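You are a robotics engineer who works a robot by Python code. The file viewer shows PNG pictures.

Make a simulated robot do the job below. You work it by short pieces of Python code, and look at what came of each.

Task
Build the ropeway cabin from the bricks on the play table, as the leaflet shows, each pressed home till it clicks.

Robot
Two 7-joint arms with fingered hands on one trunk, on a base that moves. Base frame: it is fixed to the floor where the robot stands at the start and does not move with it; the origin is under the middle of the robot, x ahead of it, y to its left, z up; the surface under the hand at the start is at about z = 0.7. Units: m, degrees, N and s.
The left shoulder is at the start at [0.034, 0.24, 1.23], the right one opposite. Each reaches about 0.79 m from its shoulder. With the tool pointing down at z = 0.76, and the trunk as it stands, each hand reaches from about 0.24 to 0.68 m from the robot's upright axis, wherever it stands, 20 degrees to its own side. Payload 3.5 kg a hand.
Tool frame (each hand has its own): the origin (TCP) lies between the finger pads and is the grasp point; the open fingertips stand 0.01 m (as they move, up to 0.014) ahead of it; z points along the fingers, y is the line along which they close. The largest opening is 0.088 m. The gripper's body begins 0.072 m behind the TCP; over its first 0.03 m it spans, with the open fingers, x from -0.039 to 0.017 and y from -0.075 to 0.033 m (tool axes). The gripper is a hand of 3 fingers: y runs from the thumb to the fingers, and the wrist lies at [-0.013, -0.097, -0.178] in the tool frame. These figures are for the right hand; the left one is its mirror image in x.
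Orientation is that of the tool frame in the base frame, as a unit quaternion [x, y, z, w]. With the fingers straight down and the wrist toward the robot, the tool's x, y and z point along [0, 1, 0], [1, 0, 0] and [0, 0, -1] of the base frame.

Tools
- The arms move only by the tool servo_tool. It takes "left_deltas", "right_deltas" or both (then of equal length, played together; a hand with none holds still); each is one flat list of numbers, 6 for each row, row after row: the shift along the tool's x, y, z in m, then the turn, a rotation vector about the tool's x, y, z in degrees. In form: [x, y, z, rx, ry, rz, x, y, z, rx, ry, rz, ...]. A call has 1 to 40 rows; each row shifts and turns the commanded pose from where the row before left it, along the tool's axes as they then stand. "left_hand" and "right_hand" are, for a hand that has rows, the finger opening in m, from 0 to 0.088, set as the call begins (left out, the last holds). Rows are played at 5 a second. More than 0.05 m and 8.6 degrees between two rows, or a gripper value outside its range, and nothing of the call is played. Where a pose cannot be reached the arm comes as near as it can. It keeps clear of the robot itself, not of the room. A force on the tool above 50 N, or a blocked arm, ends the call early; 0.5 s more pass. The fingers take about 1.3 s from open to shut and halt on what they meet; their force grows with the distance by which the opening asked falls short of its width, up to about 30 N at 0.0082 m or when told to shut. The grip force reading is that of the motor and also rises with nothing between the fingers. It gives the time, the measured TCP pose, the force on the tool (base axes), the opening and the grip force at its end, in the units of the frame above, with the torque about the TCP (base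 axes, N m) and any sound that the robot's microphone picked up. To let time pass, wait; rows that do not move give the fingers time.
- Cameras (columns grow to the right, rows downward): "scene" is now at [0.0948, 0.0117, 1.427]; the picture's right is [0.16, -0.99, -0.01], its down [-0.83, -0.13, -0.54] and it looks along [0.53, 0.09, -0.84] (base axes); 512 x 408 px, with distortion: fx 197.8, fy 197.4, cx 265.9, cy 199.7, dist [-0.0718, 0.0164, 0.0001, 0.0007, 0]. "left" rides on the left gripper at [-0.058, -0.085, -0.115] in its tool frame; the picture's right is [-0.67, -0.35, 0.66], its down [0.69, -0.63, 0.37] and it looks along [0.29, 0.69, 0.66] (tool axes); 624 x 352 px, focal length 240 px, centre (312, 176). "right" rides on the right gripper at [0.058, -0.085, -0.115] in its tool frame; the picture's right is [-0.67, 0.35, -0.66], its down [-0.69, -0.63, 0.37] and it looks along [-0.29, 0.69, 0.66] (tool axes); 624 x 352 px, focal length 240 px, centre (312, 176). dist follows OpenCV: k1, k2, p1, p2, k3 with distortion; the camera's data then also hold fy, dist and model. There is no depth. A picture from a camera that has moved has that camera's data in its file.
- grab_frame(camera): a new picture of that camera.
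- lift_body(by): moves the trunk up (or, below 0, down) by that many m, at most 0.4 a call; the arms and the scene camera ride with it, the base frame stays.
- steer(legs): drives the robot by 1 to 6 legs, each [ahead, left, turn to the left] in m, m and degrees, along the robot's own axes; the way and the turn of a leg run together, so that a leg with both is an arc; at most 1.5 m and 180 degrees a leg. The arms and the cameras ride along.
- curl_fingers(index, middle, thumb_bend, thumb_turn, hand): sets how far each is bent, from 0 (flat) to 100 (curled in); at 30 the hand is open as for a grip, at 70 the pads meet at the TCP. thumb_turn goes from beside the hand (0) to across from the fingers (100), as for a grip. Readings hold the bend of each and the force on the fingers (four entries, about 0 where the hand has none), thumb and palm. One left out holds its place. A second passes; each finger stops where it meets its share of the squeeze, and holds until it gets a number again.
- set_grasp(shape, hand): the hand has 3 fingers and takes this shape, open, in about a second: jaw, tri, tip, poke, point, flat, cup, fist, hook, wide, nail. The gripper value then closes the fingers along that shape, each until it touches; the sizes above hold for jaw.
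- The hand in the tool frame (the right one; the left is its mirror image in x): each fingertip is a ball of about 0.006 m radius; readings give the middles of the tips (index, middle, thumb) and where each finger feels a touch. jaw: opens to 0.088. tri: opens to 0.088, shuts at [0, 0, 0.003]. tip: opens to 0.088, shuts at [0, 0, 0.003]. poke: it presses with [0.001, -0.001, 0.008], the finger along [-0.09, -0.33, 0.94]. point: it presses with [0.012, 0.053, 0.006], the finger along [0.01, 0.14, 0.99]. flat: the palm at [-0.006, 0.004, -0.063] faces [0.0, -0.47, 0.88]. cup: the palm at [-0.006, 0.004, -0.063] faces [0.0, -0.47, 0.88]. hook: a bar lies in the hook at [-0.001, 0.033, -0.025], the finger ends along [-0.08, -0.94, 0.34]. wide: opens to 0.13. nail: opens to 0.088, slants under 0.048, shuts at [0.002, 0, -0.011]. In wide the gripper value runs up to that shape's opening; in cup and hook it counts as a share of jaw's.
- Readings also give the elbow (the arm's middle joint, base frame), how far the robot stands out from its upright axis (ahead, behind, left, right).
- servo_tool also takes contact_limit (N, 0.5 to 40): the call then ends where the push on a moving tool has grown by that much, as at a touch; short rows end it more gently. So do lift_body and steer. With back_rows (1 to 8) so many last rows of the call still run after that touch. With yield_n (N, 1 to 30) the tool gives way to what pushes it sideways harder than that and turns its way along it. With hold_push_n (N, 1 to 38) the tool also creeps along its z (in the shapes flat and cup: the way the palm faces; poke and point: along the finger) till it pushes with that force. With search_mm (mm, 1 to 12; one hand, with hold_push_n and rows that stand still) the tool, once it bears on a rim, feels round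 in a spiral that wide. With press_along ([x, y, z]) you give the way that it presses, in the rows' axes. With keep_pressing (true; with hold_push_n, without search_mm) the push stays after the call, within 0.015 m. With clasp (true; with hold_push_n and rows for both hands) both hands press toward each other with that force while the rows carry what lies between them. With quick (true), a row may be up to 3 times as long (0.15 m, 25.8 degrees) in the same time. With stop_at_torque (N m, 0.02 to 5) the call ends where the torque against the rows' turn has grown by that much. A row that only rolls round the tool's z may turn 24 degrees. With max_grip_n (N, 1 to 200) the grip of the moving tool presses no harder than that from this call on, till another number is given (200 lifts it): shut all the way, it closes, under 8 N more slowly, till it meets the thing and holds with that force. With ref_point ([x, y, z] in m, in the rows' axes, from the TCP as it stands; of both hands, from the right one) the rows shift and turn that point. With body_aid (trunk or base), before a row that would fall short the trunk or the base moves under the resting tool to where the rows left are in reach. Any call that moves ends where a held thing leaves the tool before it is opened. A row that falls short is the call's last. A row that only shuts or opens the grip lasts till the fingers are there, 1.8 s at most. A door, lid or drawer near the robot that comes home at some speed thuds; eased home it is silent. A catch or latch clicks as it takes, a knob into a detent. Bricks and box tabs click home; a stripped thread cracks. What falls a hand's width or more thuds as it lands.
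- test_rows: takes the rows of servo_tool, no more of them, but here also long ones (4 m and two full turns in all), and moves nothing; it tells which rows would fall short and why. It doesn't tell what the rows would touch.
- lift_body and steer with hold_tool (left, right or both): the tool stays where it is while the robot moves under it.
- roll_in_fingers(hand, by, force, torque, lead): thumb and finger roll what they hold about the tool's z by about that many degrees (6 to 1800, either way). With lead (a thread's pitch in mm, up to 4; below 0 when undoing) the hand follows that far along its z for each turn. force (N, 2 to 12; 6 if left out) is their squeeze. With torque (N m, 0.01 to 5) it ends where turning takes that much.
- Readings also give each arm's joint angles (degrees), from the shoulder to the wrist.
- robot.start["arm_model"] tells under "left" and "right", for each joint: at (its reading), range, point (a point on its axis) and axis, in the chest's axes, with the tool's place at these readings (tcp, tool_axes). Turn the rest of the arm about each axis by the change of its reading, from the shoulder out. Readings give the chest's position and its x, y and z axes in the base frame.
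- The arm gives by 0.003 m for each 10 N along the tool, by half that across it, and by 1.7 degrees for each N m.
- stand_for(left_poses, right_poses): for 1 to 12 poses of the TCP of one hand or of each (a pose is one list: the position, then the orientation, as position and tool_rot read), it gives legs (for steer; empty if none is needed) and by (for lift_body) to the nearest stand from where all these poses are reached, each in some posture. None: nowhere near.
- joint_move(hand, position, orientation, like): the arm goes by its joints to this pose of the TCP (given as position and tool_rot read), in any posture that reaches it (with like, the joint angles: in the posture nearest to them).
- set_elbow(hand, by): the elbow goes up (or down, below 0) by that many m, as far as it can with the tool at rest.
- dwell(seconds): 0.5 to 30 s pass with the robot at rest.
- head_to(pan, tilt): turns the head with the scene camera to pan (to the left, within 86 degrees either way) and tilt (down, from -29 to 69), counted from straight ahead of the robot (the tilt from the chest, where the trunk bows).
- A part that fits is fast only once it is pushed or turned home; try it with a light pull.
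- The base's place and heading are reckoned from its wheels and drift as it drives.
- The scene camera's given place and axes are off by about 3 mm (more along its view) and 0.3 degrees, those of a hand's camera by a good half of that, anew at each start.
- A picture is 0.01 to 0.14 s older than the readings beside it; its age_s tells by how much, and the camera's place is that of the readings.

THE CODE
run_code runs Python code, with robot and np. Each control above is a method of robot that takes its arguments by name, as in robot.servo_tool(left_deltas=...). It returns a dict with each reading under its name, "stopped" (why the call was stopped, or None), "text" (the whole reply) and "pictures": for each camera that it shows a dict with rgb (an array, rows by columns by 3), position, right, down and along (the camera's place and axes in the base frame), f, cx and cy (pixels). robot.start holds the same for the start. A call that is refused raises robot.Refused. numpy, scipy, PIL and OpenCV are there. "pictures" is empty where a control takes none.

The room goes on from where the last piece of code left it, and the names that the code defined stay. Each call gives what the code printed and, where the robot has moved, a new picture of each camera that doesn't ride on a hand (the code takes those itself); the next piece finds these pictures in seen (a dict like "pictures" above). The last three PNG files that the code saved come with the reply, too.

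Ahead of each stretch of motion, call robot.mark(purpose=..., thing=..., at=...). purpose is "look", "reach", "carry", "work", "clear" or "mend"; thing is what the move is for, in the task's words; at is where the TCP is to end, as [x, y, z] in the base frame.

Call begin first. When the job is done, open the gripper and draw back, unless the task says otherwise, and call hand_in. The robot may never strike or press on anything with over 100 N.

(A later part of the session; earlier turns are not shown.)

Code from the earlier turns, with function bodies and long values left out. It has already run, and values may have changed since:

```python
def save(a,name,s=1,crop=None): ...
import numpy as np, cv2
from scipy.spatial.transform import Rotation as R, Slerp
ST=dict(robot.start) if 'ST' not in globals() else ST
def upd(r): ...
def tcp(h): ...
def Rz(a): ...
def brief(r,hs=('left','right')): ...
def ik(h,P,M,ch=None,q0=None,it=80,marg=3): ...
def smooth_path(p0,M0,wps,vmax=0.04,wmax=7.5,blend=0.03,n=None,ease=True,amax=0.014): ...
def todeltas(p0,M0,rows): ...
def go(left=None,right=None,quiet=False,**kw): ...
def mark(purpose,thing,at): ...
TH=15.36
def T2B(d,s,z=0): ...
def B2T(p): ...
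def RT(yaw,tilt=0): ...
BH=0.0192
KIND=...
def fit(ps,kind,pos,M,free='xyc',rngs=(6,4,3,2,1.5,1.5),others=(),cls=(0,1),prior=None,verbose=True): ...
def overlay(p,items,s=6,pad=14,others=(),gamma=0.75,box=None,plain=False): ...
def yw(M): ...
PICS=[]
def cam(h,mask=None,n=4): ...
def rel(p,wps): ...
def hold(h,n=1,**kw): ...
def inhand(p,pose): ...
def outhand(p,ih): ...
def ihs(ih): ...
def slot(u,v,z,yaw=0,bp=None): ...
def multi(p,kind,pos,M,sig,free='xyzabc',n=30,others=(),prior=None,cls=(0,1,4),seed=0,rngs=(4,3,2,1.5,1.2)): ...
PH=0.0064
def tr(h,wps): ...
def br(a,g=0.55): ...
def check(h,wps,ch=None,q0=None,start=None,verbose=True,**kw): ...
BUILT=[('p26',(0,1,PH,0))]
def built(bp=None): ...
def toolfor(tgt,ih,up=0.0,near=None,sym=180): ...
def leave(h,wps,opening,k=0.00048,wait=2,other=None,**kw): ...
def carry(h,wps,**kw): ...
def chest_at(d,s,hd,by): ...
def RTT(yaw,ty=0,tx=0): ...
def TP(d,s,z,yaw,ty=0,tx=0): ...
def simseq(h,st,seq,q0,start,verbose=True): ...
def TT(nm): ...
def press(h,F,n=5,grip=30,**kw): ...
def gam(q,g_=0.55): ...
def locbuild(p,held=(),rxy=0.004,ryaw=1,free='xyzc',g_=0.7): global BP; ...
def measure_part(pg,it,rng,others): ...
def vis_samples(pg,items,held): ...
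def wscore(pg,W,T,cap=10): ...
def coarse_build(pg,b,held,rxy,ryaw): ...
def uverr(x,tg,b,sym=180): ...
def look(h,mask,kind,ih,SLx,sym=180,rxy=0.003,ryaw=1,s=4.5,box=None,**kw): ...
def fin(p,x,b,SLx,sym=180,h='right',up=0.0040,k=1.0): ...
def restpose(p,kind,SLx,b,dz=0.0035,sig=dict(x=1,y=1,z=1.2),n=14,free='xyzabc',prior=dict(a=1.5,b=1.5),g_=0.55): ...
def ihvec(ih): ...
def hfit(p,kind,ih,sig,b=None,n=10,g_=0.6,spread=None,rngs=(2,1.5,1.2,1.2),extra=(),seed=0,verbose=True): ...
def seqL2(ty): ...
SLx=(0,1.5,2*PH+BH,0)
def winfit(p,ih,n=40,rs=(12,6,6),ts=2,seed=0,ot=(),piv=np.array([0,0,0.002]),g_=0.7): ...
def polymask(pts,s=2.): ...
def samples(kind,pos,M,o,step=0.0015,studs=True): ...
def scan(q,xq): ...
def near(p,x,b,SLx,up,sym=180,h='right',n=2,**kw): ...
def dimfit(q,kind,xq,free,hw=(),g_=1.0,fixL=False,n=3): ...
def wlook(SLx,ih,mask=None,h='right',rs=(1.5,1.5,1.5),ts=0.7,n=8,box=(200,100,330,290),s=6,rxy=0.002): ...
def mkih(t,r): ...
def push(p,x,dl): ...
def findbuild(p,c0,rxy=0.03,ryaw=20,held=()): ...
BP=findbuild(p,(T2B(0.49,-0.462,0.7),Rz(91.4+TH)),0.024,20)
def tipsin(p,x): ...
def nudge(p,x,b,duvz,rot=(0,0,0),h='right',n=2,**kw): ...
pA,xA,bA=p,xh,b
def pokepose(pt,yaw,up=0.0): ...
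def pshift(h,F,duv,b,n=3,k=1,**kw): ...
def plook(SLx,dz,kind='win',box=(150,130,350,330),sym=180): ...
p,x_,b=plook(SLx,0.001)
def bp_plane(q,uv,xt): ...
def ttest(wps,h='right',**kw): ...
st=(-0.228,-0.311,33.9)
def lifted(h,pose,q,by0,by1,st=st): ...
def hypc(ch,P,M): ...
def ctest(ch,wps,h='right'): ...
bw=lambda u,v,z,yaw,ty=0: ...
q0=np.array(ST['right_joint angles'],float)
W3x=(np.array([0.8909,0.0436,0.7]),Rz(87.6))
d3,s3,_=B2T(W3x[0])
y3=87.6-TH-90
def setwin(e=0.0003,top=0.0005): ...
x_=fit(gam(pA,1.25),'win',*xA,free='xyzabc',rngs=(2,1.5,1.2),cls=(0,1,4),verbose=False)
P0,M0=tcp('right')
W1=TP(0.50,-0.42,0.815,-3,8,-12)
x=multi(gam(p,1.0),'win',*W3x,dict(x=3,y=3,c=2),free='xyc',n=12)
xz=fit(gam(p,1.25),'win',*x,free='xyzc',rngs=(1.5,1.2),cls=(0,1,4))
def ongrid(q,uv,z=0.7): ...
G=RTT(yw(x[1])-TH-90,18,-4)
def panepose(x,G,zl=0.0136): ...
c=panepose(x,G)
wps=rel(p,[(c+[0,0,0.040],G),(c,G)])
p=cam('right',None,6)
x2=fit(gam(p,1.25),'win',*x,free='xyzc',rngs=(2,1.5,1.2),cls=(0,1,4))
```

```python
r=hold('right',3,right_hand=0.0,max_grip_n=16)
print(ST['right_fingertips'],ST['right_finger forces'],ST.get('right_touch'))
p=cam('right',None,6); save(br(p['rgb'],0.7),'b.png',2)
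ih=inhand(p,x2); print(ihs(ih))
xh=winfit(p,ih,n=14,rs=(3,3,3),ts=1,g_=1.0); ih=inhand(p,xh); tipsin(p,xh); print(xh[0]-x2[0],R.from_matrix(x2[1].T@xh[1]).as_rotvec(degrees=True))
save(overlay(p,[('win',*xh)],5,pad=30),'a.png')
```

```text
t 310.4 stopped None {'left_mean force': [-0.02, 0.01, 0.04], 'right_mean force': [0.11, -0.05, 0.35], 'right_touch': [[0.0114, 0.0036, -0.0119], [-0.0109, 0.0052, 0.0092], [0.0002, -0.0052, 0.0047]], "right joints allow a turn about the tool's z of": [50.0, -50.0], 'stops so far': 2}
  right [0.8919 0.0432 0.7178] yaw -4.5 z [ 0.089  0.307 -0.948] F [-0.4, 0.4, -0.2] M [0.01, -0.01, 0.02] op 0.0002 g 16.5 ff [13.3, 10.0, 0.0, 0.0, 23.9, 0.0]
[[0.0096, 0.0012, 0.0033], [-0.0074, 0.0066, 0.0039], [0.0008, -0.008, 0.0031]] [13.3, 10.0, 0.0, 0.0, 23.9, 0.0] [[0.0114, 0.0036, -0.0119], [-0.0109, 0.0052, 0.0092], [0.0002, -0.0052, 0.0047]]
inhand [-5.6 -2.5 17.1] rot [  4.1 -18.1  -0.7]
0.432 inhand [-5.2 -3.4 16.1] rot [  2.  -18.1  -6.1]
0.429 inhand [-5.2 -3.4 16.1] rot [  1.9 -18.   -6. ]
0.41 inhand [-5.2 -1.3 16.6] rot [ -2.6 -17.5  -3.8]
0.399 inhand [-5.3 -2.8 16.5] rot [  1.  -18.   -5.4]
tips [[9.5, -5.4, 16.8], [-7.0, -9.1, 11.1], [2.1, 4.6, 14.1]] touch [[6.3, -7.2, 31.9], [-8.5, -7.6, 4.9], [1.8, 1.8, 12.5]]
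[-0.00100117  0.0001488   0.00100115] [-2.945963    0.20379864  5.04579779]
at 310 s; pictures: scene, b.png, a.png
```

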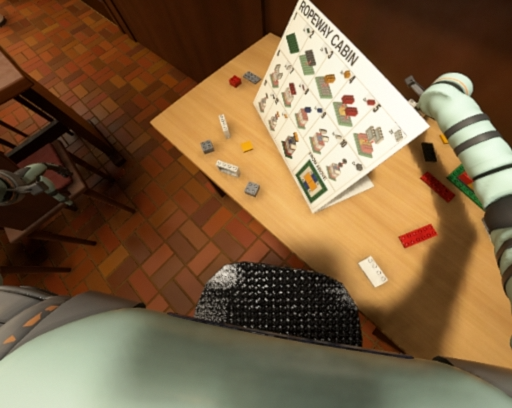

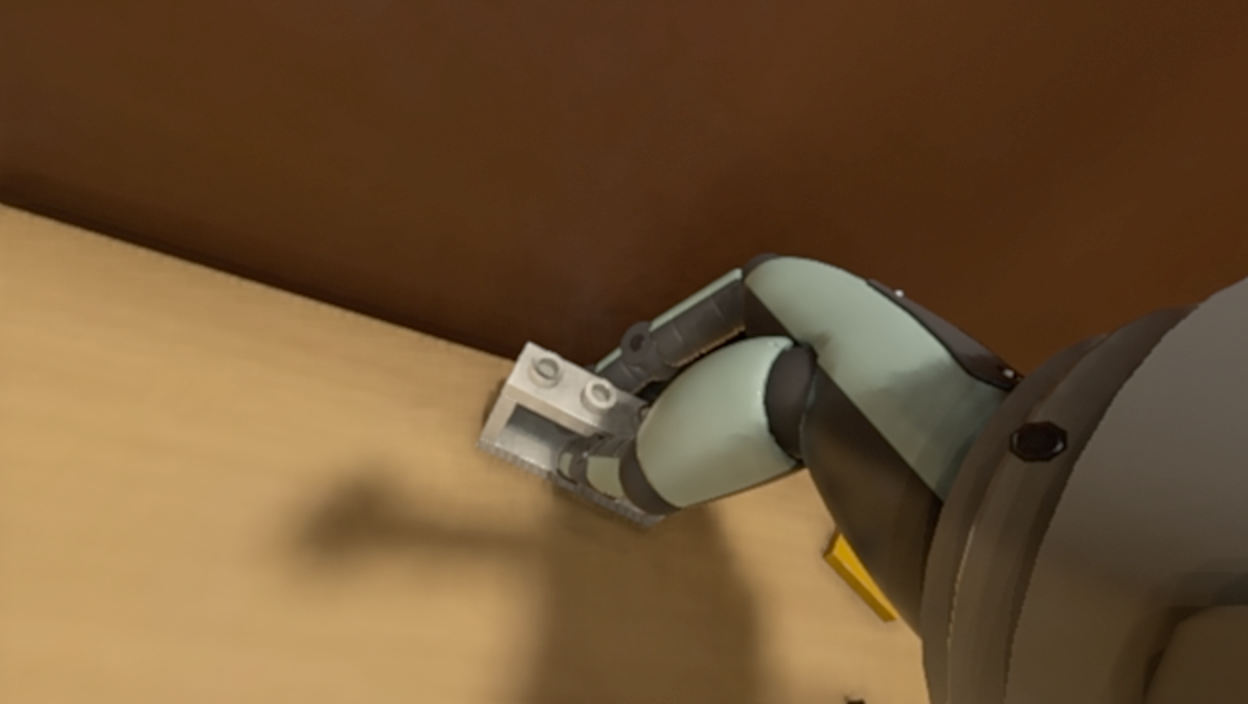

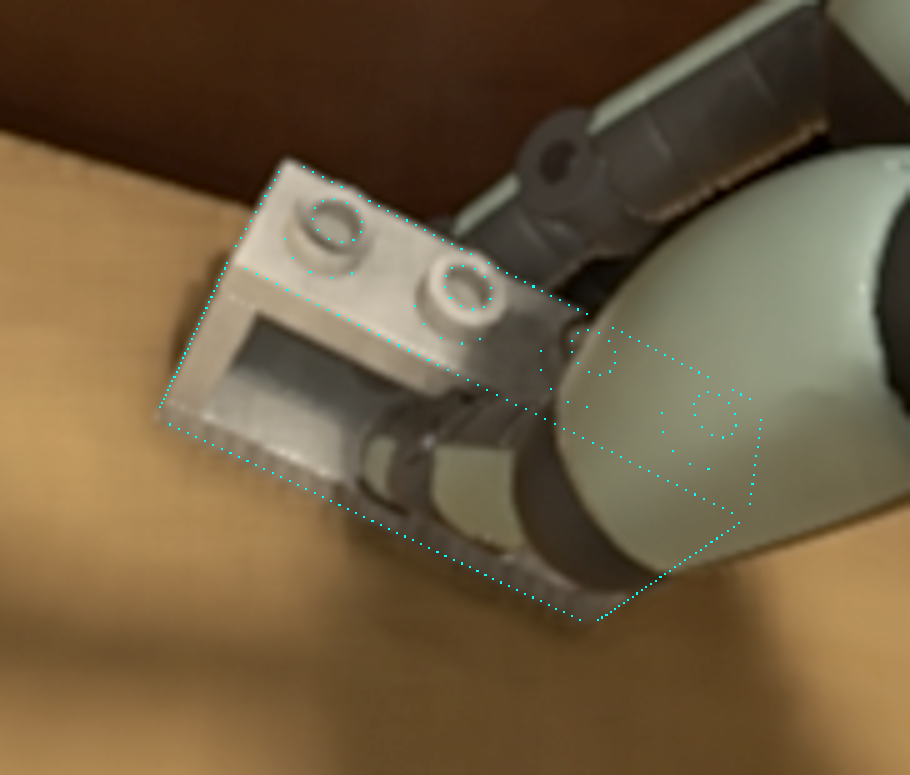

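```python
MW3=polymask([(552,455),(565,436),(600,430),(632,428),(645,400),(600,372),(596,360),(625,322),(740,258),(780,250),(1248,250),(1248,704),(920,704),(800,478),(690,510),(665,518),(630,505),(600,502),(556,480)])
SLx=(0,-1.5,2*PH+BH,0); tg=slot(*SLx)
P0,M0=tcp('right')
Pg,Mg=toolfor(tg,ih,0.012,M0,180); print(B2T(Pg),R.from_matrix(RT(0).T@Mg).as_rotvec(degrees=True))
mark('carry','window',Pg-[0,0,0.012])
vv=-BP[1][:,1]; uu=BP[1][:,0]
wps=[(P0+[0,0,0.03]-0.004*vv,M0),(Pg+0.10*uu+[0,0,0.018]-0.004*vv,Mg),(Pg+[0,0,0.014]-0.004*vv,Mg),(Pg-0.002*vv,Mg)]
r=carry('right',wps,vmax=0.03,amax=0.012,blend=0.012)
print(ST['right_fingertips'],ST['right_finger forces'],ST.get('right_touch'))
def wlook(SLx,ih,mask=None,h='right',rs=(1.5,1.5,1.5),ts=0.7,n=8,box=(200,130,360,300),s=6,rxy=0.002):
    p=cam(h,mask,6); b=locbuild(p,[('win',*outhand(p,ih))],rxy,1,free='xyzabc')
    xh=winfit(p,ih,n=n,rs=rs,ts=ts,g_=1.0)
    xh=fit(gam(p,1.25),'win',*xh,free='xyzabc',rngs=(1.5,1.2,1.2),cls=(0,1,4),verbose=False); print(uverr(xh,slot(*SLx,bp=b),b))
    save(overlay(p,[('win',*xh),('base',*b)]+built(b),s,box=box),'a.png'); return p,xh,b,inhand(p,xh)
p,xh,b,ih=wlook(SLx,ih,MW3,rs=(3,3,3),ts=1,n=14,rxy=0.004); tipsin(p,xh); save(br(p['rgb'],0.7),'b.png',2)
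```

```text
[ 0.45287277 -0.44634408  0.7609527 ] [-3.77313893 17.84325855 17.24994968]
check right ikerr 0.0003 {'leaf': (0.126, 'fore'), 'table': (0.079, 'wr'), 'sill': (0.11, 'fore'), 'wall': (0.017, 'palm')} q [ -2.  79.   6. 114.  57. -70. 112.] elbow [ 0.155 -0.698  0.971]
t 313.4 stopped None {'right_touch': [[0.0101, 0.006, -0.0126], [-0.0108, 0.005, 0.0091], [0.0012, -0.0045, 0.0028]], "right joints allow a turn about the tool's z of": [50.0, -50.0], 'stops so far': 2}
  right [ 0.8379 -0.2327  0.7609] yaw -2.3 z [ 0.028  0.312 -0.95 ] F [-0.5, 0.0, -0.2] M [-0.02, 0.04, -0.04] op 0.0006 g 15.9 ff [12.2, 7.1, 0.0, 0.0, 19.3, 0.1]
   err mm [ 0.5 -0.3 -0.1] deg [ 0.11  0.06 -0.09] q [-3.4, 79.2, 7.5, 114.5, 58.0, -70.2, 111.5] n 13
[[0.0084, 0.0019, 0.0027], [-0.0074, 0.0066, 0.0039], [0.0022, -0.0081, 0.0021]] [12.2, 7.1, 0.0, 0.0, 19.3, 0.1] [[0.0101, 0.006, -0.0126], [-0.0108, 0.005, 0.0091], [0.0012, -0.0045, 0.0028]]
coarse build 0.63 [-0.001  0.002  0.   ]
build [ 0.4735 -0.4477  0.7   ] yaw 78.86 n 913 med 0.30
0.691 inhand [-3.2 -4.1 16. ] rot [  3.6 -15.   -2.4]
0.691 inhand [-3.2 -4.1 16. ] rot [  3.6 -15.   -2.4]
0.691 inhand [-3.2 -4.1 16. ] rot [  3.6 -15.   -2.4]
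0.691 inhand [-3.2 -4.1 16. ] rot [  3.6 -15.   -2.4]
OFF u,v,z mm [ 0.49 -1.95 13.17]  rot about u,v,z [ 2.51  3.35 -3.42]
tips [[7.5, -5.3, 16.4], [-7.7, -9.6, 11.4], [1.9, 4.9, 14.8]] touch [[5.0, -8.4, 31.8], [-9.5, -8.2, 5.4], [0.9, 1.3, 14.1]]
at 313 s; pictures: scene, a.png, b.png
```

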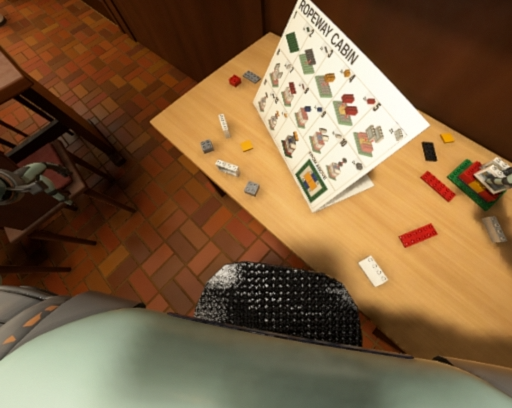

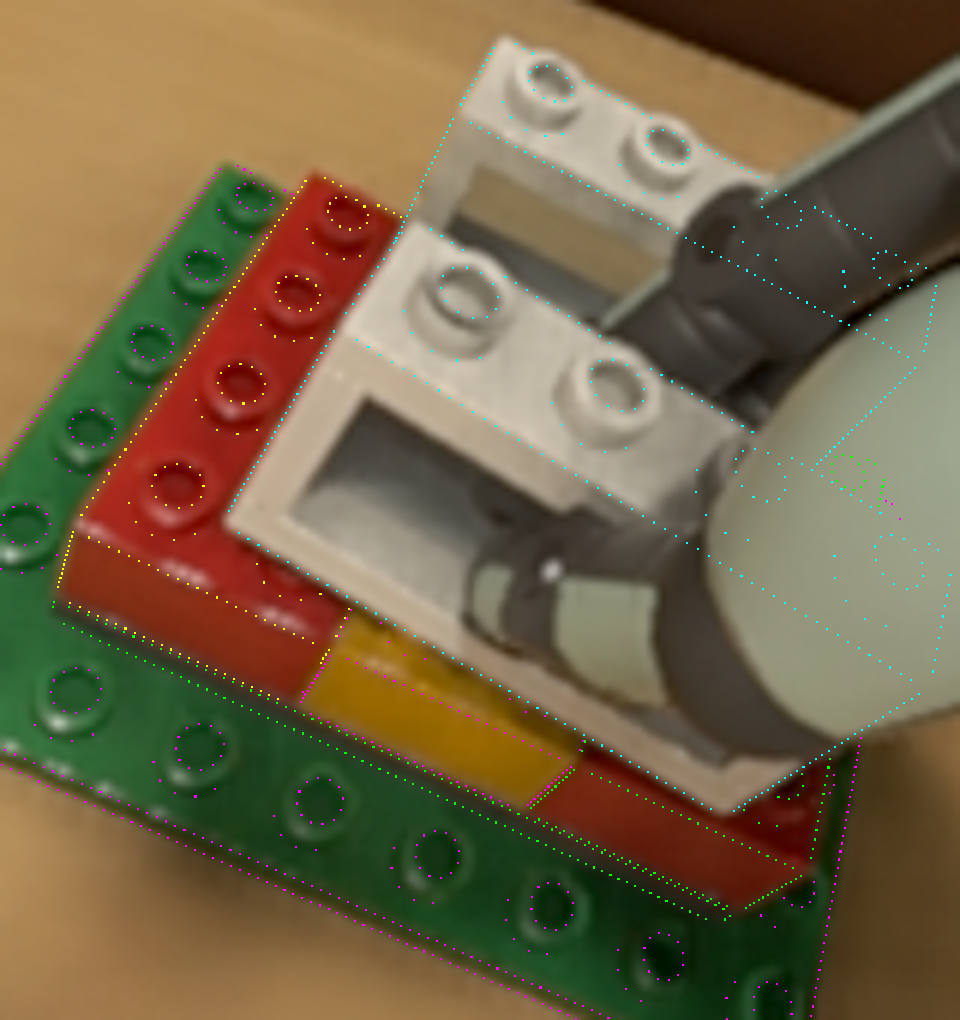

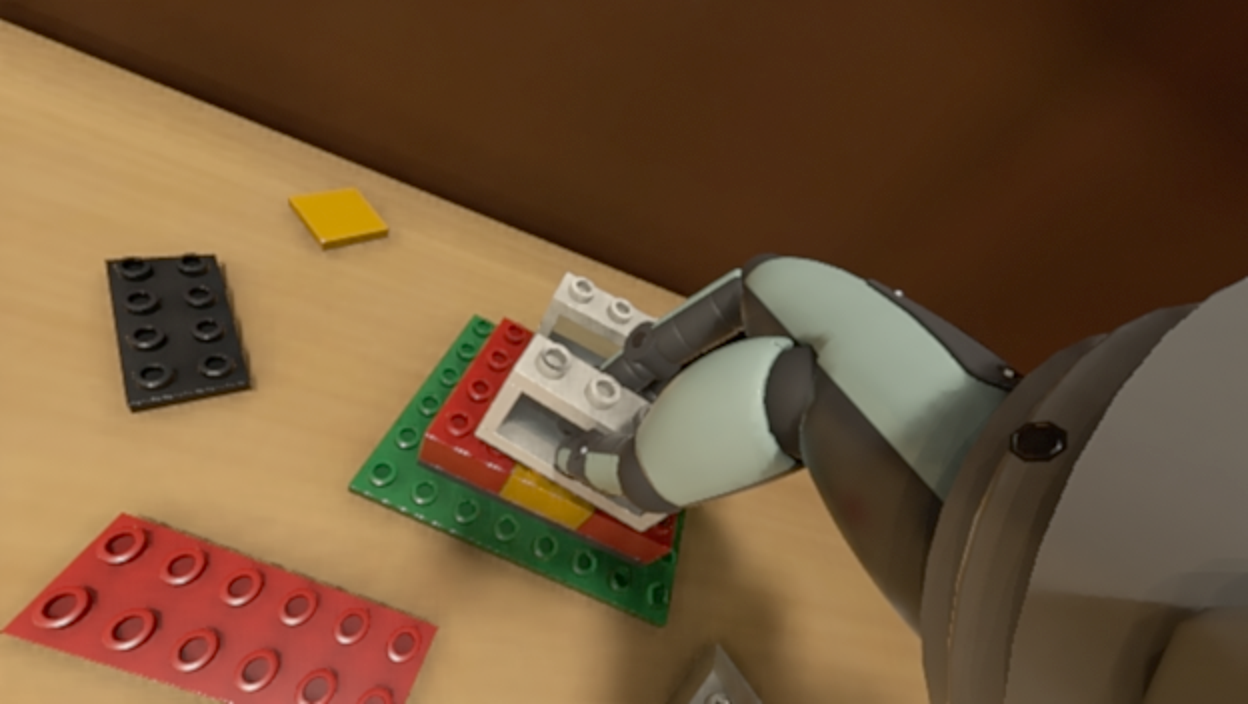

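```python
r=near(p,xh,b,SLx,0.0060)
print(ST['right_finger forces'])
p,xh,b,ih=wlook(SLx,ih,MW3); tipsin(p,xh)
```

```text
move [ 1.34  0.77 -6.91] [-3.19 -2.75  3.38]
t 314.4 stopped None {'right_touch': [[0.0101, 0.0061, -0.0139], [-0.0088, 0.0052, 0.0086], [0.0005, -0.0055, 0.0041]], "right joints allow a turn about the tool's z of": [50.0, -50.0], 'stops so far': 2}
  right [ 0.839  -0.2316  0.7543] yaw 1.0 z [ 0.058  0.259 -0.964] F [0.0, -0.3, 0.1] M [0.02, 0.01, -0.02] op 0.0006 g 16.1 ff [13.3, 8.4, 0.1, 0.0, 22.9, 0.0]
   err mm [-0.2  0.3  0.3] deg [-0.16 -0.01 -0.26] q [-1.6, 79.1, 4.4, 114.5, 54.5, -70.3, 109.2] n 3
[13.3, 8.4, 0.1, 0.0, 22.9, 0.0]
coarse build 0.64 [ 0.001 -0.002  0.   ]
build [ 0.4734 -0.4495  0.7012] yaw 78.81 n 914 med 0.31
0.707 inhand [-2.9 -4.  16.3] rot [  3.4 -14.9  -3.4]
0.707 inhand [-2.9 -4.  16.3] rot [  3.4 -14.9  -3.4]
0.707 inhand [-2.9 -4.  16.3] rot [  3.4 -14.9  -3.4]
0.707 inhand [-2.9 -4.  16.3] rot [  3.4 -14.9  -3.4]
OFF u,v,z mm [0.68 0.2  5.33]  rot about u,v,z [ 0.08 -0.2   0.67]
tips [[8.7, -4.2, 17.4], [-8.2, -9.4, 11.5], [1.6, 4.9, 15.0]] touch [[4.2, -8.6, 33.2], [-8.2, -8.2, 6.5], [0.3, 2.2, 12.8]]
at 314 s; pictures: scene, a.png
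```

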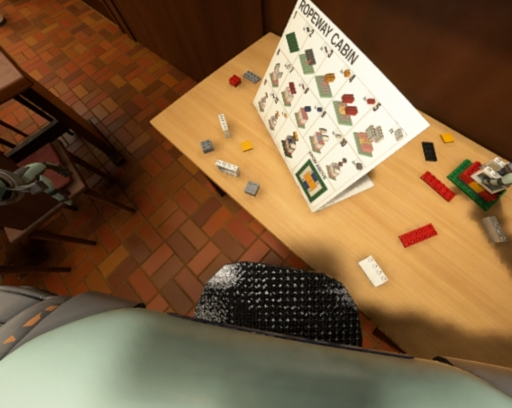

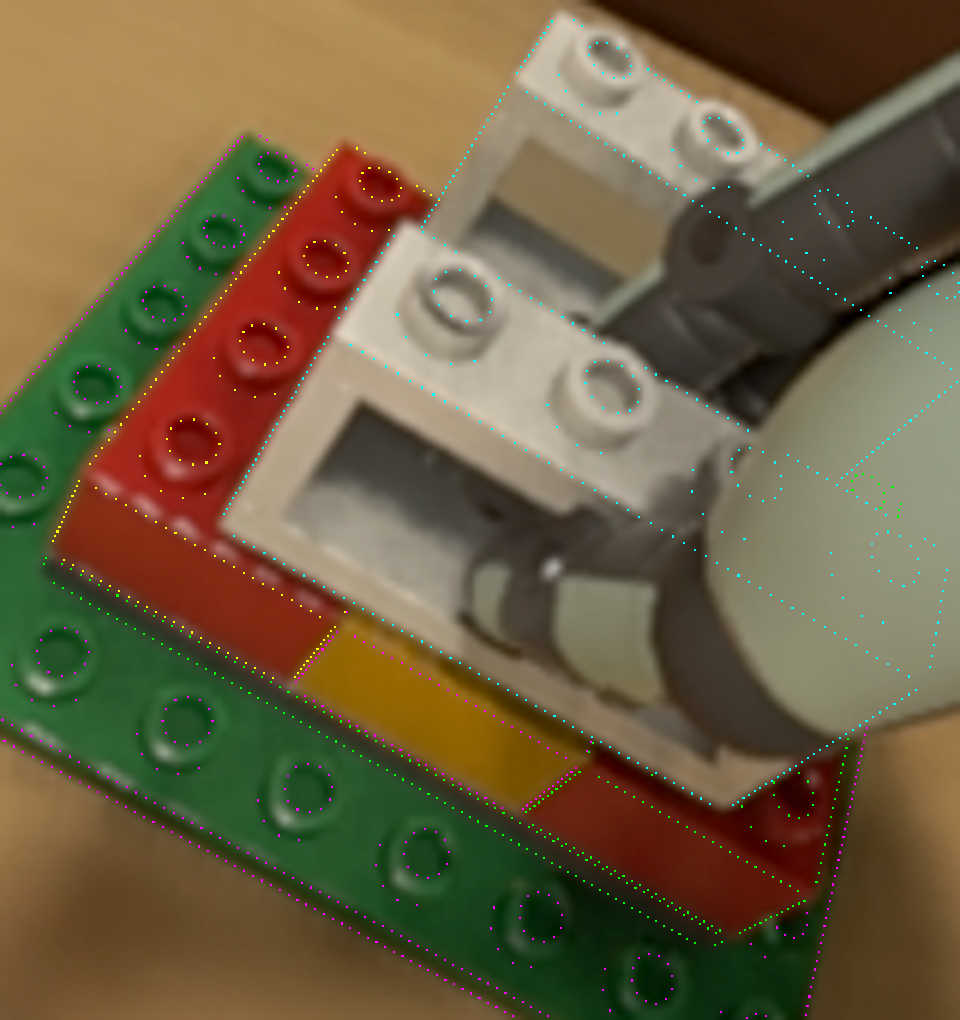

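```python
fin(p,xh,b,SLx,up=0.0042)
mark('work','window',tcp('right')[0]-[0,0,0.004])
r=press('right',7,3,grip=16)
print(ST['right_finger forces'])
p,xh,b,ih=wlook(SLx,ih,MW3); tipsin(p,xh)
```

```text
move [-0.16 -0.79 -1.13] [ 0.22 -0.06 -0.67]
t 315.8 stopped None {'left_mean force': [-0.03, -0.35, 0.17], 'right_mean force': [0.88, 0.46, 5.3], 'right_touch': [[0.0066, 0.0068, -0.0139], [-0.0089, 0.0038, 0.0092], [-0.0004, -0.0047, 0.0036]], "right joints allow a turn about the tool's z of": [50.0, -360.0], 'stops so far': 2}
  right [ 0.8376 -0.2325  0.7525] yaw 0.7 z [ 0.063  0.263 -0.963] F [-0.4, 0.4, 7.1] M [-0.01, 0.02, 0.03] op 0.0004 g 16.1 ff [13.4, 8.8, 0.0, 0.0, 25.1, 0.0]
HEARD None
[13.4, 8.8, 0.0, 0.0, 25.1, 0.0]
coarse build 0.66 [0.    0.001 0.   ]
build [ 0.4734 -0.4487  0.7   ] yaw 78.80 n 919 med 0.30
0.575 inhand [-6.1  2.3 27.3] rot [  7.3 -15.7   5.4]
0.501 inhand [-3.3 -6.1 14.5] rot [  2.9 -15.   -2.4]
0.498 inhand [-3.6 -6.  15.3] rot [  3.2 -15.   -1.7]
0.498 inhand [-3.6 -6.  15.3] rot [  3.2 -15.   -1.7]
OFF u,v,z mm [ 0.34  7.11 -6.86]  rot about u,v,z [ 4.54 -0.29 -7.85]
tips [[4.4, 4.1, 25.4], [-8.7, -0.6, 23.0], [0.1, 12.4, 25.1]] touch [[1.2, 1.7, 43.4], [-7.5, 0.4, 16.9], [-1.5, 10.3, 23.3]]
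at 316 s; pictures: scene, a.png
```

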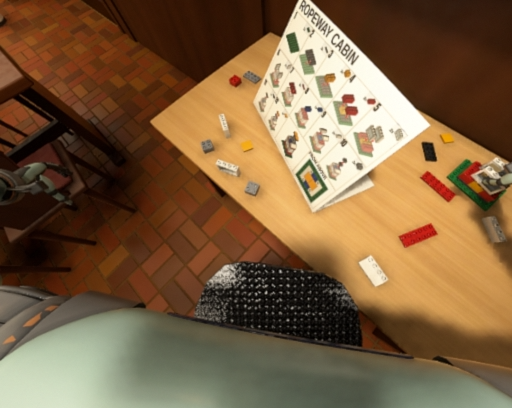

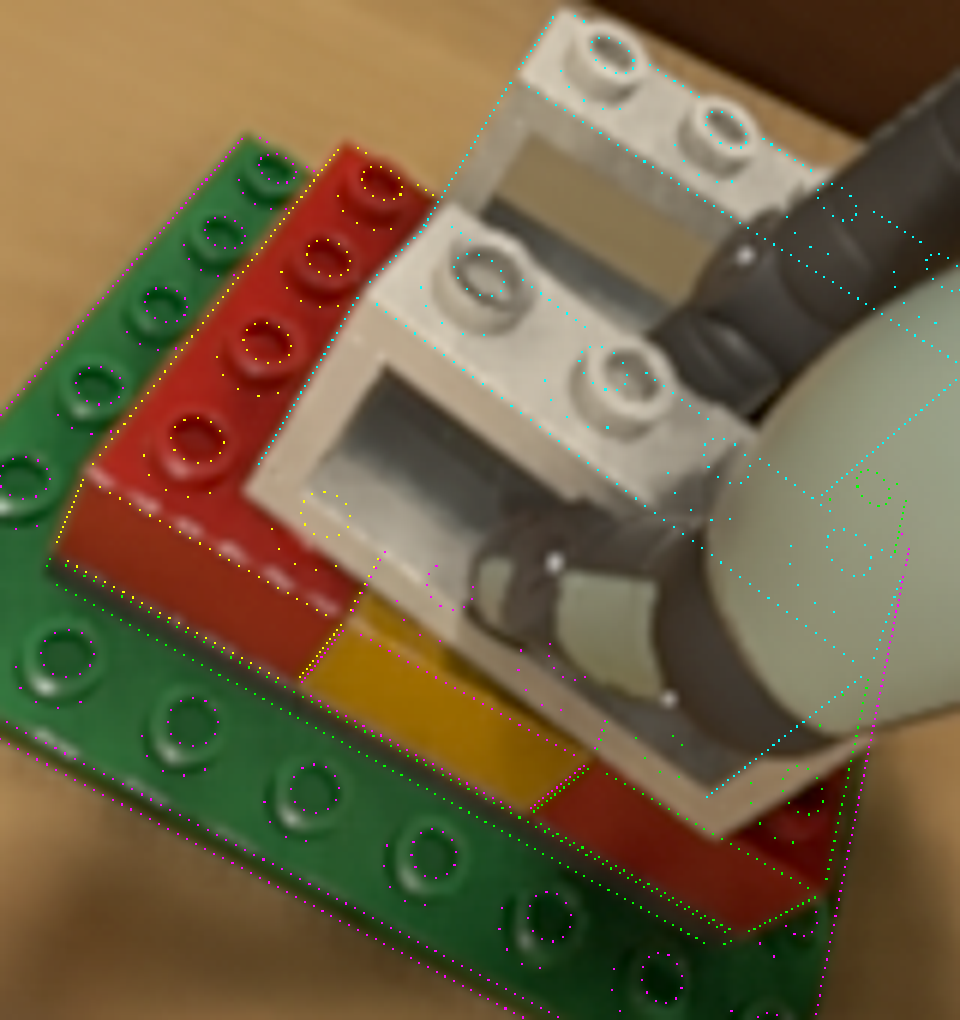

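```python
print(ST['right_fingertips'])
F1=ihvec(ih)[1]
ig=(np.array([-0.003,-0.003,0.016]),R.from_rotvec([3,-15,4.5],degrees=True).as_matrix()@F1)
xh=winfit(p,ig,n=14,rs=(2,2,2),ts=0.8,g_=1.0)
xh=fit(gam(p,1.25),'win',*xh,free='xyzabc',rngs=(1.5,1.2,1.2),cls=(0,1,4),verbose=False); ih=inhand(p,xh); print(uverr(xh,slot(*SLx,bp=b),b)); tipsin(p,xh)
save(overlay(p,[('win',*xh),('base',*b)]+built(b),6,box=(200,130,360,300)),'a.png')
```

```text
[[0.0052, 0.0022, 0.0039], [-0.0085, 0.0055, 0.0031], [0.0019, -0.0064, 0.0021]]
0.701 inhand [-3.7 -3.9 15.4] rot [  3.1 -15.    4.4]
0.701 inhand [-3.7 -3.9 15.4] rot [  3.1 -15.    4.4]
0.701 inhand [-3.7 -3.9 15.4] rot [  3.1 -15.    4.4]
0.701 inhand [-3.7 -3.9 15.4] rot [  3.1 -15.    4.4]
OFF u,v,z mm [0.03 0.3  4.85]  rot about u,v,z [ 0.34  0.3  -7.39]
tips [[6.0, -4.6, 13.9], [-7.2, -9.0, 11.4], [1.7, 3.8, 14.3]] touch [[3.0, -8.3, 31.7], [-6.1, -7.6, 5.3], [0.0, 1.8, 12.3]]
at 316 s; pictures: a.png
```

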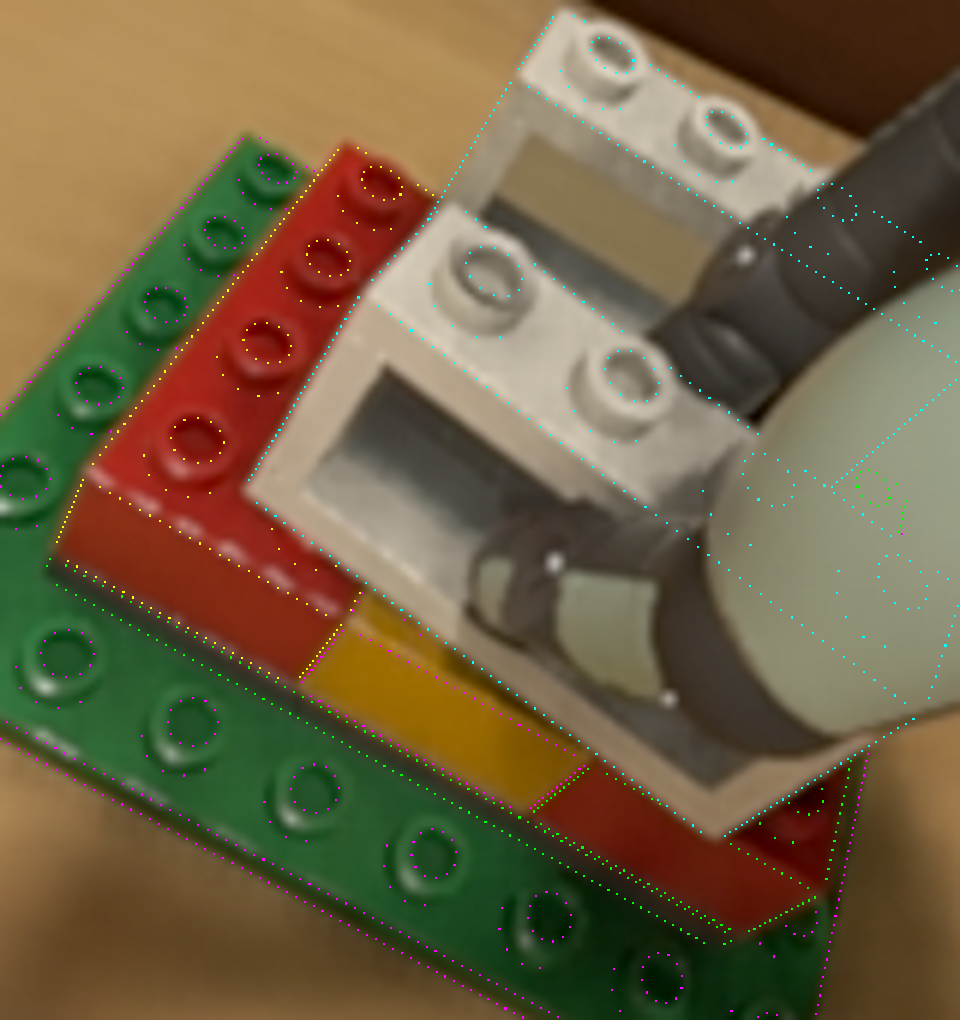

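```python
def pnudge(p,x,b,duv,rot,F,h='right',n=2,extra=1,**kw):
    dv=b[1]@(np.array([duv[0],-duv[1],0]))/1000; Q=R.from_rotvec(b[1]@(np.array(rot)*[1,-1,1]),degrees=True).as_matrix()
    Pn=x[0]+dv+Q@(p['tcp']-x[0]); Mn=Q@p['M']
    P_,M_=tcp(h); (Pw,Mw),=rel(p,[(Pn,Mn)])
    rows=[(P_+(Pw-P_)*(i+1)/n,R.from_rotvec(R.from_matrix(Mw@M_.T).as_rotvec()*(i+1)/n).as_matrix()@M_) for i in range(n)]
    v=M_.T@np.array([0,0,-1.0])
    r=upd(robot.servo_tool(**{h+'_deltas':todeltas(P_,M_,rows)+[0.]*6*extra},hold_push_n=F,press_along=[float(t) for t in v],**kw)); brief(r,[h]); print('HEARD',r.get('heard')); return r
r=pnudge(p,xh,b,(0,-0.2),(0,0,7.6),3,n=3)
print(ST['right_fingertips'],ST['right_finger forces'])
p,xh,b,ih=wlook(SLx,ih,MW3,rs=(1.5,1.5,4),n=14); tipsin(p,xh)
```

```text
t 317.1 stopped None {'right_touch': [[0.0072, 0.007, -0.0138], [-0.0089, 0.0053, 0.0089], [0.0003, -0.0042, 0.004]], "right joints allow a turn about the tool's z of": [60.0, -40.0], 'stops so far': 2}
  right [ 0.8379 -0.2314  0.7526] yaw 8.2 z [ 0.027  0.269 -0.963] F [-0.4, -0.5, 0.9] M [-0.01, 0.01, -0.03] op 0.001 g 15.8 ff [11.2, 7.8, 0.0, 0.0, 21.1, 0.0]
HEARD None
[[0.0052, 0.0022, 0.0039], [-0.0077, 0.0061, 0.0034], [0.0019, -0.0064, 0.0021]] [11.2, 7.8, 0.0, 0.0, 21.1, 0.0]
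coarse build 0.65 [0.001 0.001 0.   ]
build [ 0.4749 -0.4479  0.7007] yaw 78.81 n 936 med 0.30
0.72 inhand [-3.  -3.8 15.5] rot [  3.2 -14.4   4.4]
0.72 inhand [-3.  -3.8 15.5] rot [  3.2 -14.4   4.4]
0.72 inhand [-3.  -3.8 15.5] rot [  3.2 -14.4   4.4]
0.72 inhand [-3.  -3.8 15.5] rot [  3.2 -14.4   4.4]
OFF u,v,z mm [ 0.06 -0.19  4.48]  rot about u,v,z [0.7  0.84 0.17]
tips [[5.5, -4.6, 13.8], [-6.9, -9.5, 11.4], [1.3, 3.7, 14.2]] touch [[3.3, -8.4, 31.7], [-6.7, -9.1, 5.7], [0.3, 1.3, 12.1]]
at 317 s; pictures: scene, a.png
```

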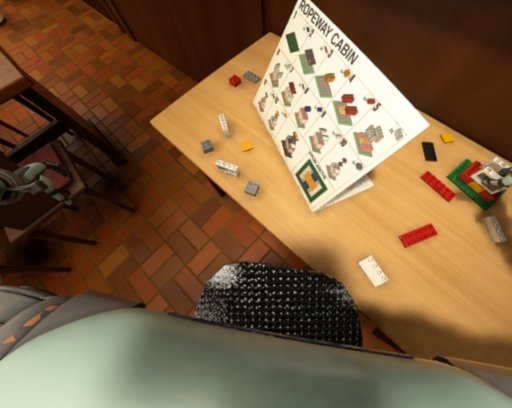

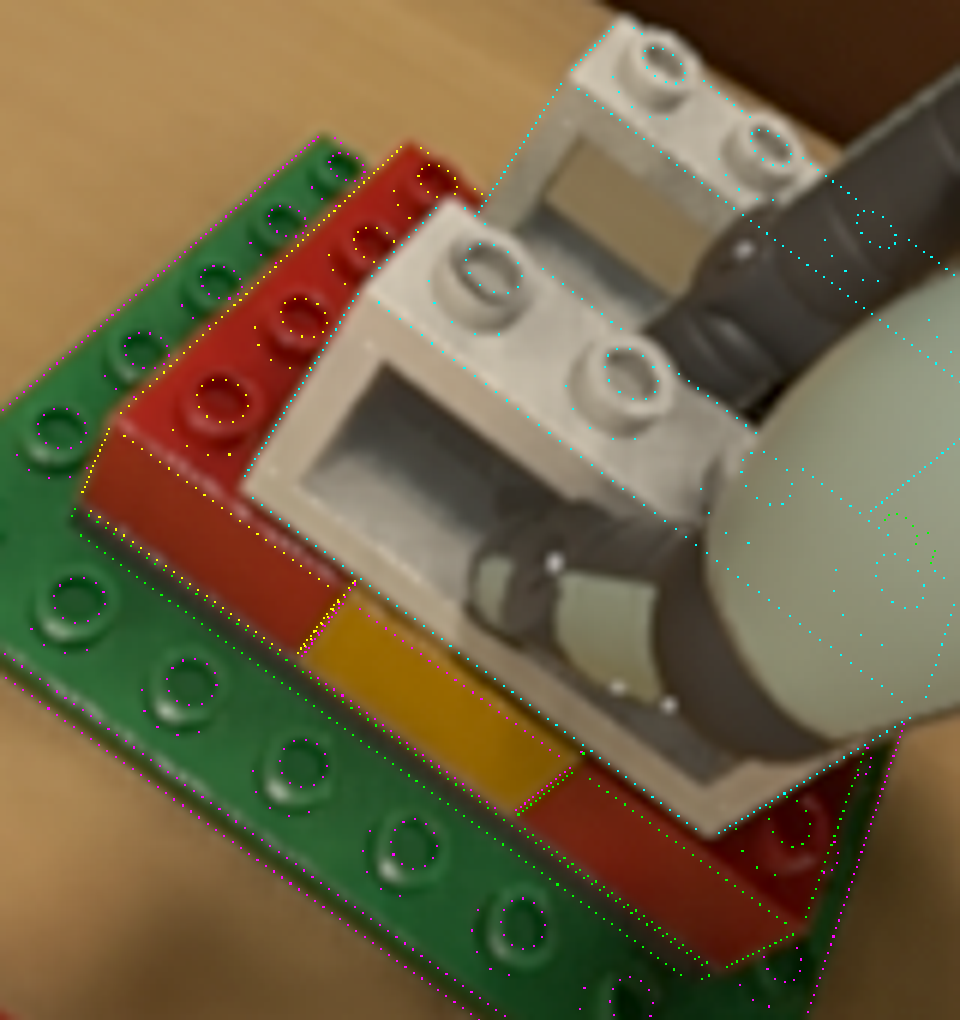

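```python
r=press('right',21,5,grip=None)
print(ST['right_fingertips'],ST['right_finger forces'])
p,xh,b,ih=wlook(SLx,ih,MW3,rs=(2,2,3),n=14); tipsin(p,xh)
```

```text
t 318.4 stopped None {'left_mean force': [0.0, 0.11, -0.16], 'right_mean force': [0.4, -0.41, 12.89], 'right_touch': [[0.008, 0.0068, -0.0133], [-0.0087, 0.0043, 0.0083], [-0.0015, -0.0059, 0.0061]], "right joints allow a turn about the tool's z of": [60.0, -40.0], 'heard': 'click', 'stops so far': 2}
  right [ 0.8391 -0.2303  0.7486] yaw 8.2 z [ 0.034  0.268 -0.963] F [1.7, -2.3, 19.6] M [-0.05, 0.15, 0.02] op 0.0014 g 16.5 ff [15.3, 11.4, 0.0, 0.0, 35.0, 0.0]
HEARD click
[[0.0073, 0.003, 0.0024], [-0.0084, 0.0071, 0.0026], [0.0019, -0.0064, 0.0021]] [15.3, 11.4, 0.0, 0.0, 35.0, 0.0]
coarse build 0.64 [-0.002  0.     0.   ]
build [ 0.4738 -0.4472  0.6997] yaw 78.99 n 925 med 0.26
0.731 inhand [-3.  -3.8 15.2] rot [  3.7 -15.1   4.4]
0.731 inhand [-3.  -3.8 15.2] rot [  3.7 -15.1   4.4]
0.731 inhand [-3.  -3.8 15.2] rot [  3.7 -15.1   4.4]
0.731 inhand [-3.  -3.8 15.2] rot [  3.7 -15.1   4.4]
OFF u,v,z mm [ 0.04 -0.59  0.71]  rot about u,v,z [ 0.19 -0.01  0.11]
tips [[7.1, -5.0, 15.7], [-7.7, -10.4, 11.8], [1.2, 3.9, 13.9]] touch [[3.9, -7.8, 31.3], [-6.7, -7.9, 6.0], [-1.0, 2.9, 9.3]]
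at 318 s; pictures: scene, a.png
```

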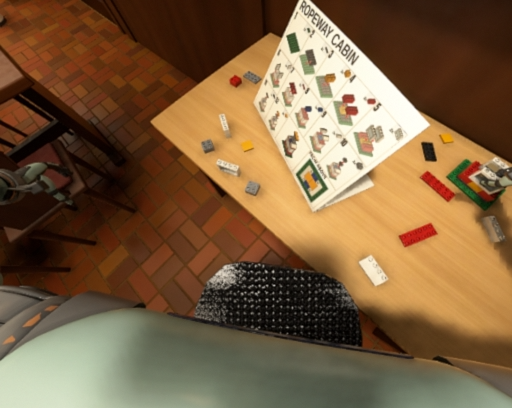

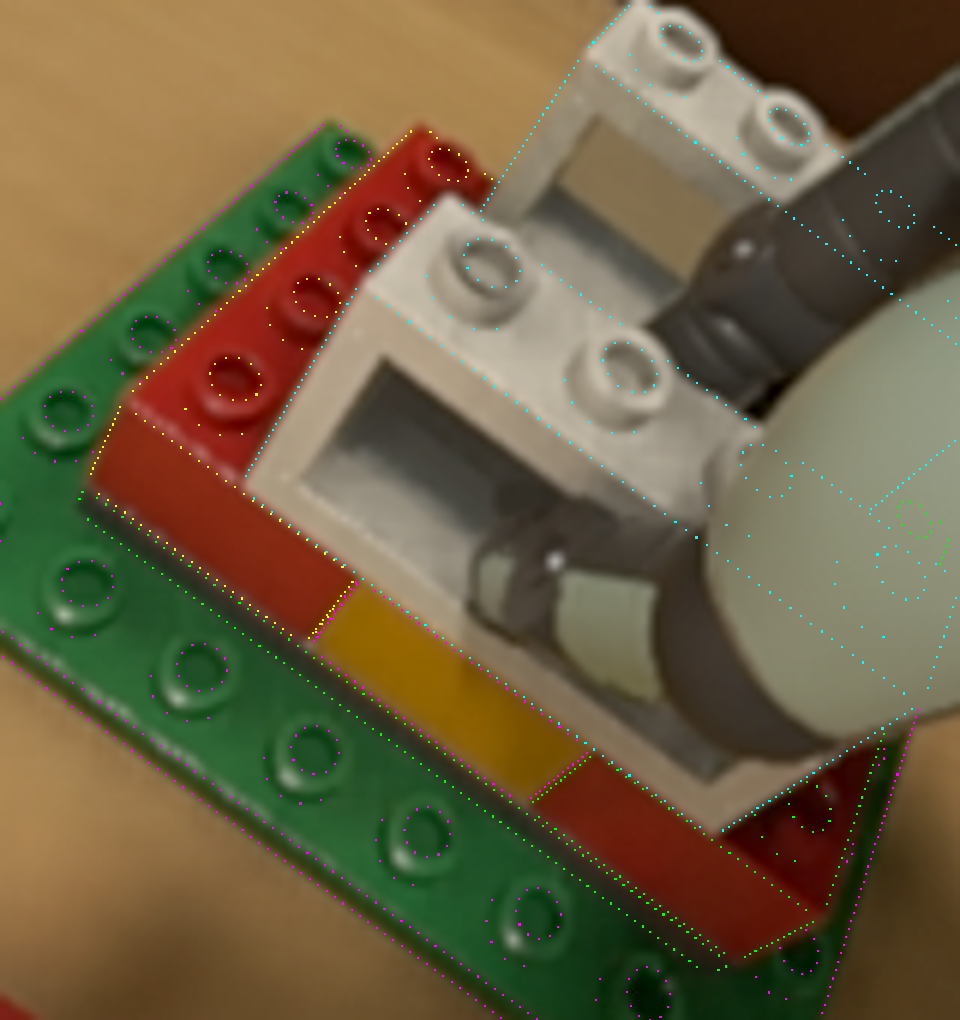

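```python
BUILT.append(('win',SLx))
for i,q in enumerate(PICS):
    s_=q['st']
    if q['h']=='left' and 0.05<s_['left_opening']<0.068: print(i,s_['time_s'],s_['left_shape'],s_['left_opening'],s_['left_fingertips'],s_.get('left_touch'),s_['left_finger forces'],round(q['tcp'][2],4))
q0=np.array(ST['right_joint angles'],float); P0,M0=tcp('right')
bw=lambda u,v,z,yaw,ty=0,tx=0:(slot(u,v,z)[0],RTT(78.9-90+yaw,ty,tx))
dW,sW=TT('WF'); dL,sL=TT('L1')
def trial(st,by,tyv=25,verbose=True):
    ch=chest_at(*st,by)
    S0=TP(0.05,-0.10,0.79,60,0)
    res=[]
    for el in (np.array([20,20,-20,110,20,-90,40.]),):
        q=ik('right',*S0,ch=ch,q0=el)[0]
        seq=[('WF',[TP(dW,sW,0.775,109.7),TP(dW,sW,0.728,109.7)]),
         ('pass',[TP(dW,sW,0.775,109.7),TP(0.04,-0.08,0.775,80),TP(0.06,-0.22,0.775,50,tyv)]),
         ('bld',[TP(0.22,-0.36,0.79,15,tyv/2),bw(3.5,0,0.09,0),bw(2.5,0,0.06,0)]),
         ('pass',[bw(2.5,0,0.10,0),TP(0.22,-0.36,0.79,15,tyv/2),TP(0.06,-0.22,0.775,40,tyv)]),
         ('L1',[TP(0.04,-0.05,0.785,55),TP(0.07,0.14,0.785,59.8),TP(dL,sL,0.775,59.8),TP(dL,sL,0.728,59.8)]),
         ('pass',[TP(dL,sL,0.775,59.8),TP(0.07,0.14,0.785,59.8),TP(0.04,-0.05,0.775,55),TP(0.06,-0.22,0.775,40,tyv)]),
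         ('bld',[TP(0.22,-0.42,0.79,15,tyv/2),bw(-3.5,0,0.09,0),bw(-2.5,0,0.06,0)])]
        simseq('right',st+(by,),seq,q,S0)
    return seq
for st_,by in (((-0.228,-0.135,38),-0.02),((-0.228,-0.11,30),-0.03)):
    print(st_,by); seq=trial(st_,by)
```

```text
59 172.1 nail 0.0622 [[0.0002, 0.0359, -0.0028], [0.0072, -0.0031, -0.0453], [0.0002, -0.0361, -0.0017]] [[-0.0001, 0.0314, -0.0032], None, [-0.0005, -0.0319, -0.0019]] [11.0, 0.1, 0.1, 0.0, 11.0, 0.0] 0.7303
60 175.9 nail 0.0621 [[0.0004, 0.0336, -0.0027], [0.0076, -0.0017, -0.0495], [-0.0011, -0.0363, -0.0013]] [[-0.0002, 0.0315, -0.0035], None, [-0.0008, -0.0313, -0.0027]] [10.6, 0.0, 0.0, 0.0, 10.6, 0.1] 0.7331
65 194.3 jaw 0.051 [[-0.0057, 0.0306, 0.0032], [0.0102, 0.0322, 0.0025], [0.0014, -0.0329, 0.0018]] [[-0.0042, 0.0155, 0.0027], [0.0105, 0.0156, 0.0034], [0.0011, -0.0162, 0.0018]] [0.0, 0.0, 0.0, 0.1, 0.1, 0.1] 0.7662
68 206.3 jaw 0.0599 [[-0.0048, 0.0353, 0.0034], [0.0093, 0.0358, 0.0031], [0.0003, -0.0351, 0.003]] [[-0.005, 0.0316, 0.0041], [0.0086, 0.0317, 0.0031], [0.0001, -0.031, 0.0029]] [9.6, 5.1, 0.0, 0.1, 14.7, 0.0] 0.7156
69 210.4 jaw 0.0598 [[-0.0048, 0.0353, 0.0034], [0.0106, 0.0359, 0.0024], [0.0003, -0.0351, 0.003]] [[-0.0046, 0.0321, 0.0038], [0.0095, 0.0316, 0.0034], [-0.0002, -0.0312, 0.0029]] [8.8, 5.4, 0.0, 0.0, 14.3, 0.0] 0.8085
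74 231.6 jaw 0.0597 [[-0.0048, 0.0353, 0.0034], [0.0106, 0.0359, 0.0024], [0.0003, -0.0351, 0.003]] [[-0.0056, 0.0328, 0.0034], [0.0098, 0.0316, 0.0031], [0.0002, -0.031, 0.0035]] [8.8, 5.1, 0.0, 0.0, 13.9, 0.0] 0.8094
75 235.1 jaw 0.0597 [[-0.0048, 0.0353, 0.0034], [0.0106, 0.0359, 0.0024], [0.0003, -0.0351, 0.003]] [[-0.0052, 0.0323, 0.0044], [0.01, 0.0323, 0.0036], [0.0004, -0.0312, 0.0028]] [8.7, 5.0, 0.0, 0.0, 13.8, 0.0] 0.7485
76 236.2 jaw 0.0597 [[-0.0048, 0.0353, 0.0034], [0.0106, 0.0359, 0.0024], [0.0003, -0.0351, 0.003]] [[-0.0047, 0.0321, 0.0045], [0.0099, 0.0318, 0.0035], [0.0, -0.0312, 0.0032]] [8.8, 5.2, 0.0, 0.1, 13.8, 0.0] 0.7356
(-0.228, -0.135, 38) -0.02
WF     e 0.000 {'leaf': (0.064, 'fore'), 'sill': (0.407, 'up'), 'wall': (0.471, 'up')} [ 25.  19. -50.  90.  57. -62.  -6.] el [ 0.09 -0.28  0.94] reach 0.46
pass   e 0.000 {'leaf': (0.051, 'palm'), 'sill': (0.408, 'up'), 'wall': (0.472, 'up')} [-37.  57. -21. 127.  47. -24.  27.] el [-0.02 -0.58  1.08] reach 0.31
bld    e 0.000 {'leaf': (0.053, 'palm'), 'sill': (0.129, 'wr'), 'wall': (0.1, 'palm')} [  4.  52.   2.  66.  43. -54.  57.] el [ 0.12 -0.47  1.02] reach 0.52
pass   e 0.000 {'leaf': (0.056, 'palm'), 'sill': (0.124, 'wr'), 'wall': (0.101, 'palm')} [-43.  46. -15. 129.  40. -29.  32.] el [-0.08 -0.57  1.06] reach 0.31
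L1     e 0.000 {'leaf': (0.051, 'palm'), 'sill': (0.403, 'wr'), 'wall': (0.446, 'palm')} [ 34.  -8. -27.  57.  12. -58.  35.] el [ 0.03 -0.15  0.96] reach 0.54
pass   e 0.000 {'leaf': (0.05, 'palm'), 'sill': (0.403, 'wr'), 'wall': (0.446, 'palm')} [-43.  46. -15. 129.  39. -28.  34.] el [-0.08 -0.57  1.06] reach 0.31
bld    e 0.000 {'leaf': (0.058, 'palm'), 'sill': (0.144, 'wr'), 'wall': (0.116, 'palm')} [ -3.  61.  -4.  62.  54. -41.  50.] el [ 0.11 -0.51  1.06] reach 0.53
(-0.228, -0.11, 30) -0.03
WF     e 0.000 {'leaf': (0.076, 'fore'), 'sill': (0.421, 'fore'), 'wall': (0.483, 'fore')} [ 26.  15. -51.  91.  60. -67. -10.] el [ 0.06 -0.27  0.93] reach 0.45
pass   e 0.000 {'leaf': (0.051, 'palm'), 'sill': (0.421, 'fore'), 'wall': (0.483, 'fore')} [-31.  59. -20. 127.  62. -29.  15.] el [-0.05 -0.57  1.07] reach 0.31
bld    e 0.000 {'leaf': (0.053, 'palm'), 'sill': (0.129, 'wr'), 'wall': (0.1, 'palm')} [ 16.  50.  -4.  61.  44. -54.  50.] el [ 0.11 -0.45  1.01] reach 0.54
pass   e 0.000 {'leaf': (0.056, 'palm'), 'sill': (0.124, 'wr'), 'wall': (0.101, 'palm')} [-37.  50. -15. 129.  53. -33.  24.] el [-0.11 -0.56  1.05] reach 0.30
L1     e 0.000 {'leaf': (0.051, 'palm'), 'sill': (0.403, 'wr'), 'wall': (0.446, 'palm')} [ 35. -10. -32.  58.  15. -59.  32.] el [ 0.02 -0.15  0.95] reach 0.54
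pass   e 0.000 {'leaf': (0.05, 'palm'), 'sill': (0.403, 'wr'), 'wall': (0.446, 'palm')} [-37.  51. -16. 129.  51. -32.  26.] el [-0.1  -0.57  1.05] reach 0.30
bld    e 0.000 {'leaf': (0.058, 'palm'), 'sill': (0.144, 'wr'), 'wall': (0.116, 'palm')} [ 10.  59.  -9.  56.  57. -43.  42.] el [ 0.1  -0.49  1.04] reach 0.54
at 318 s; pictures: none, as the robot has not moved
```

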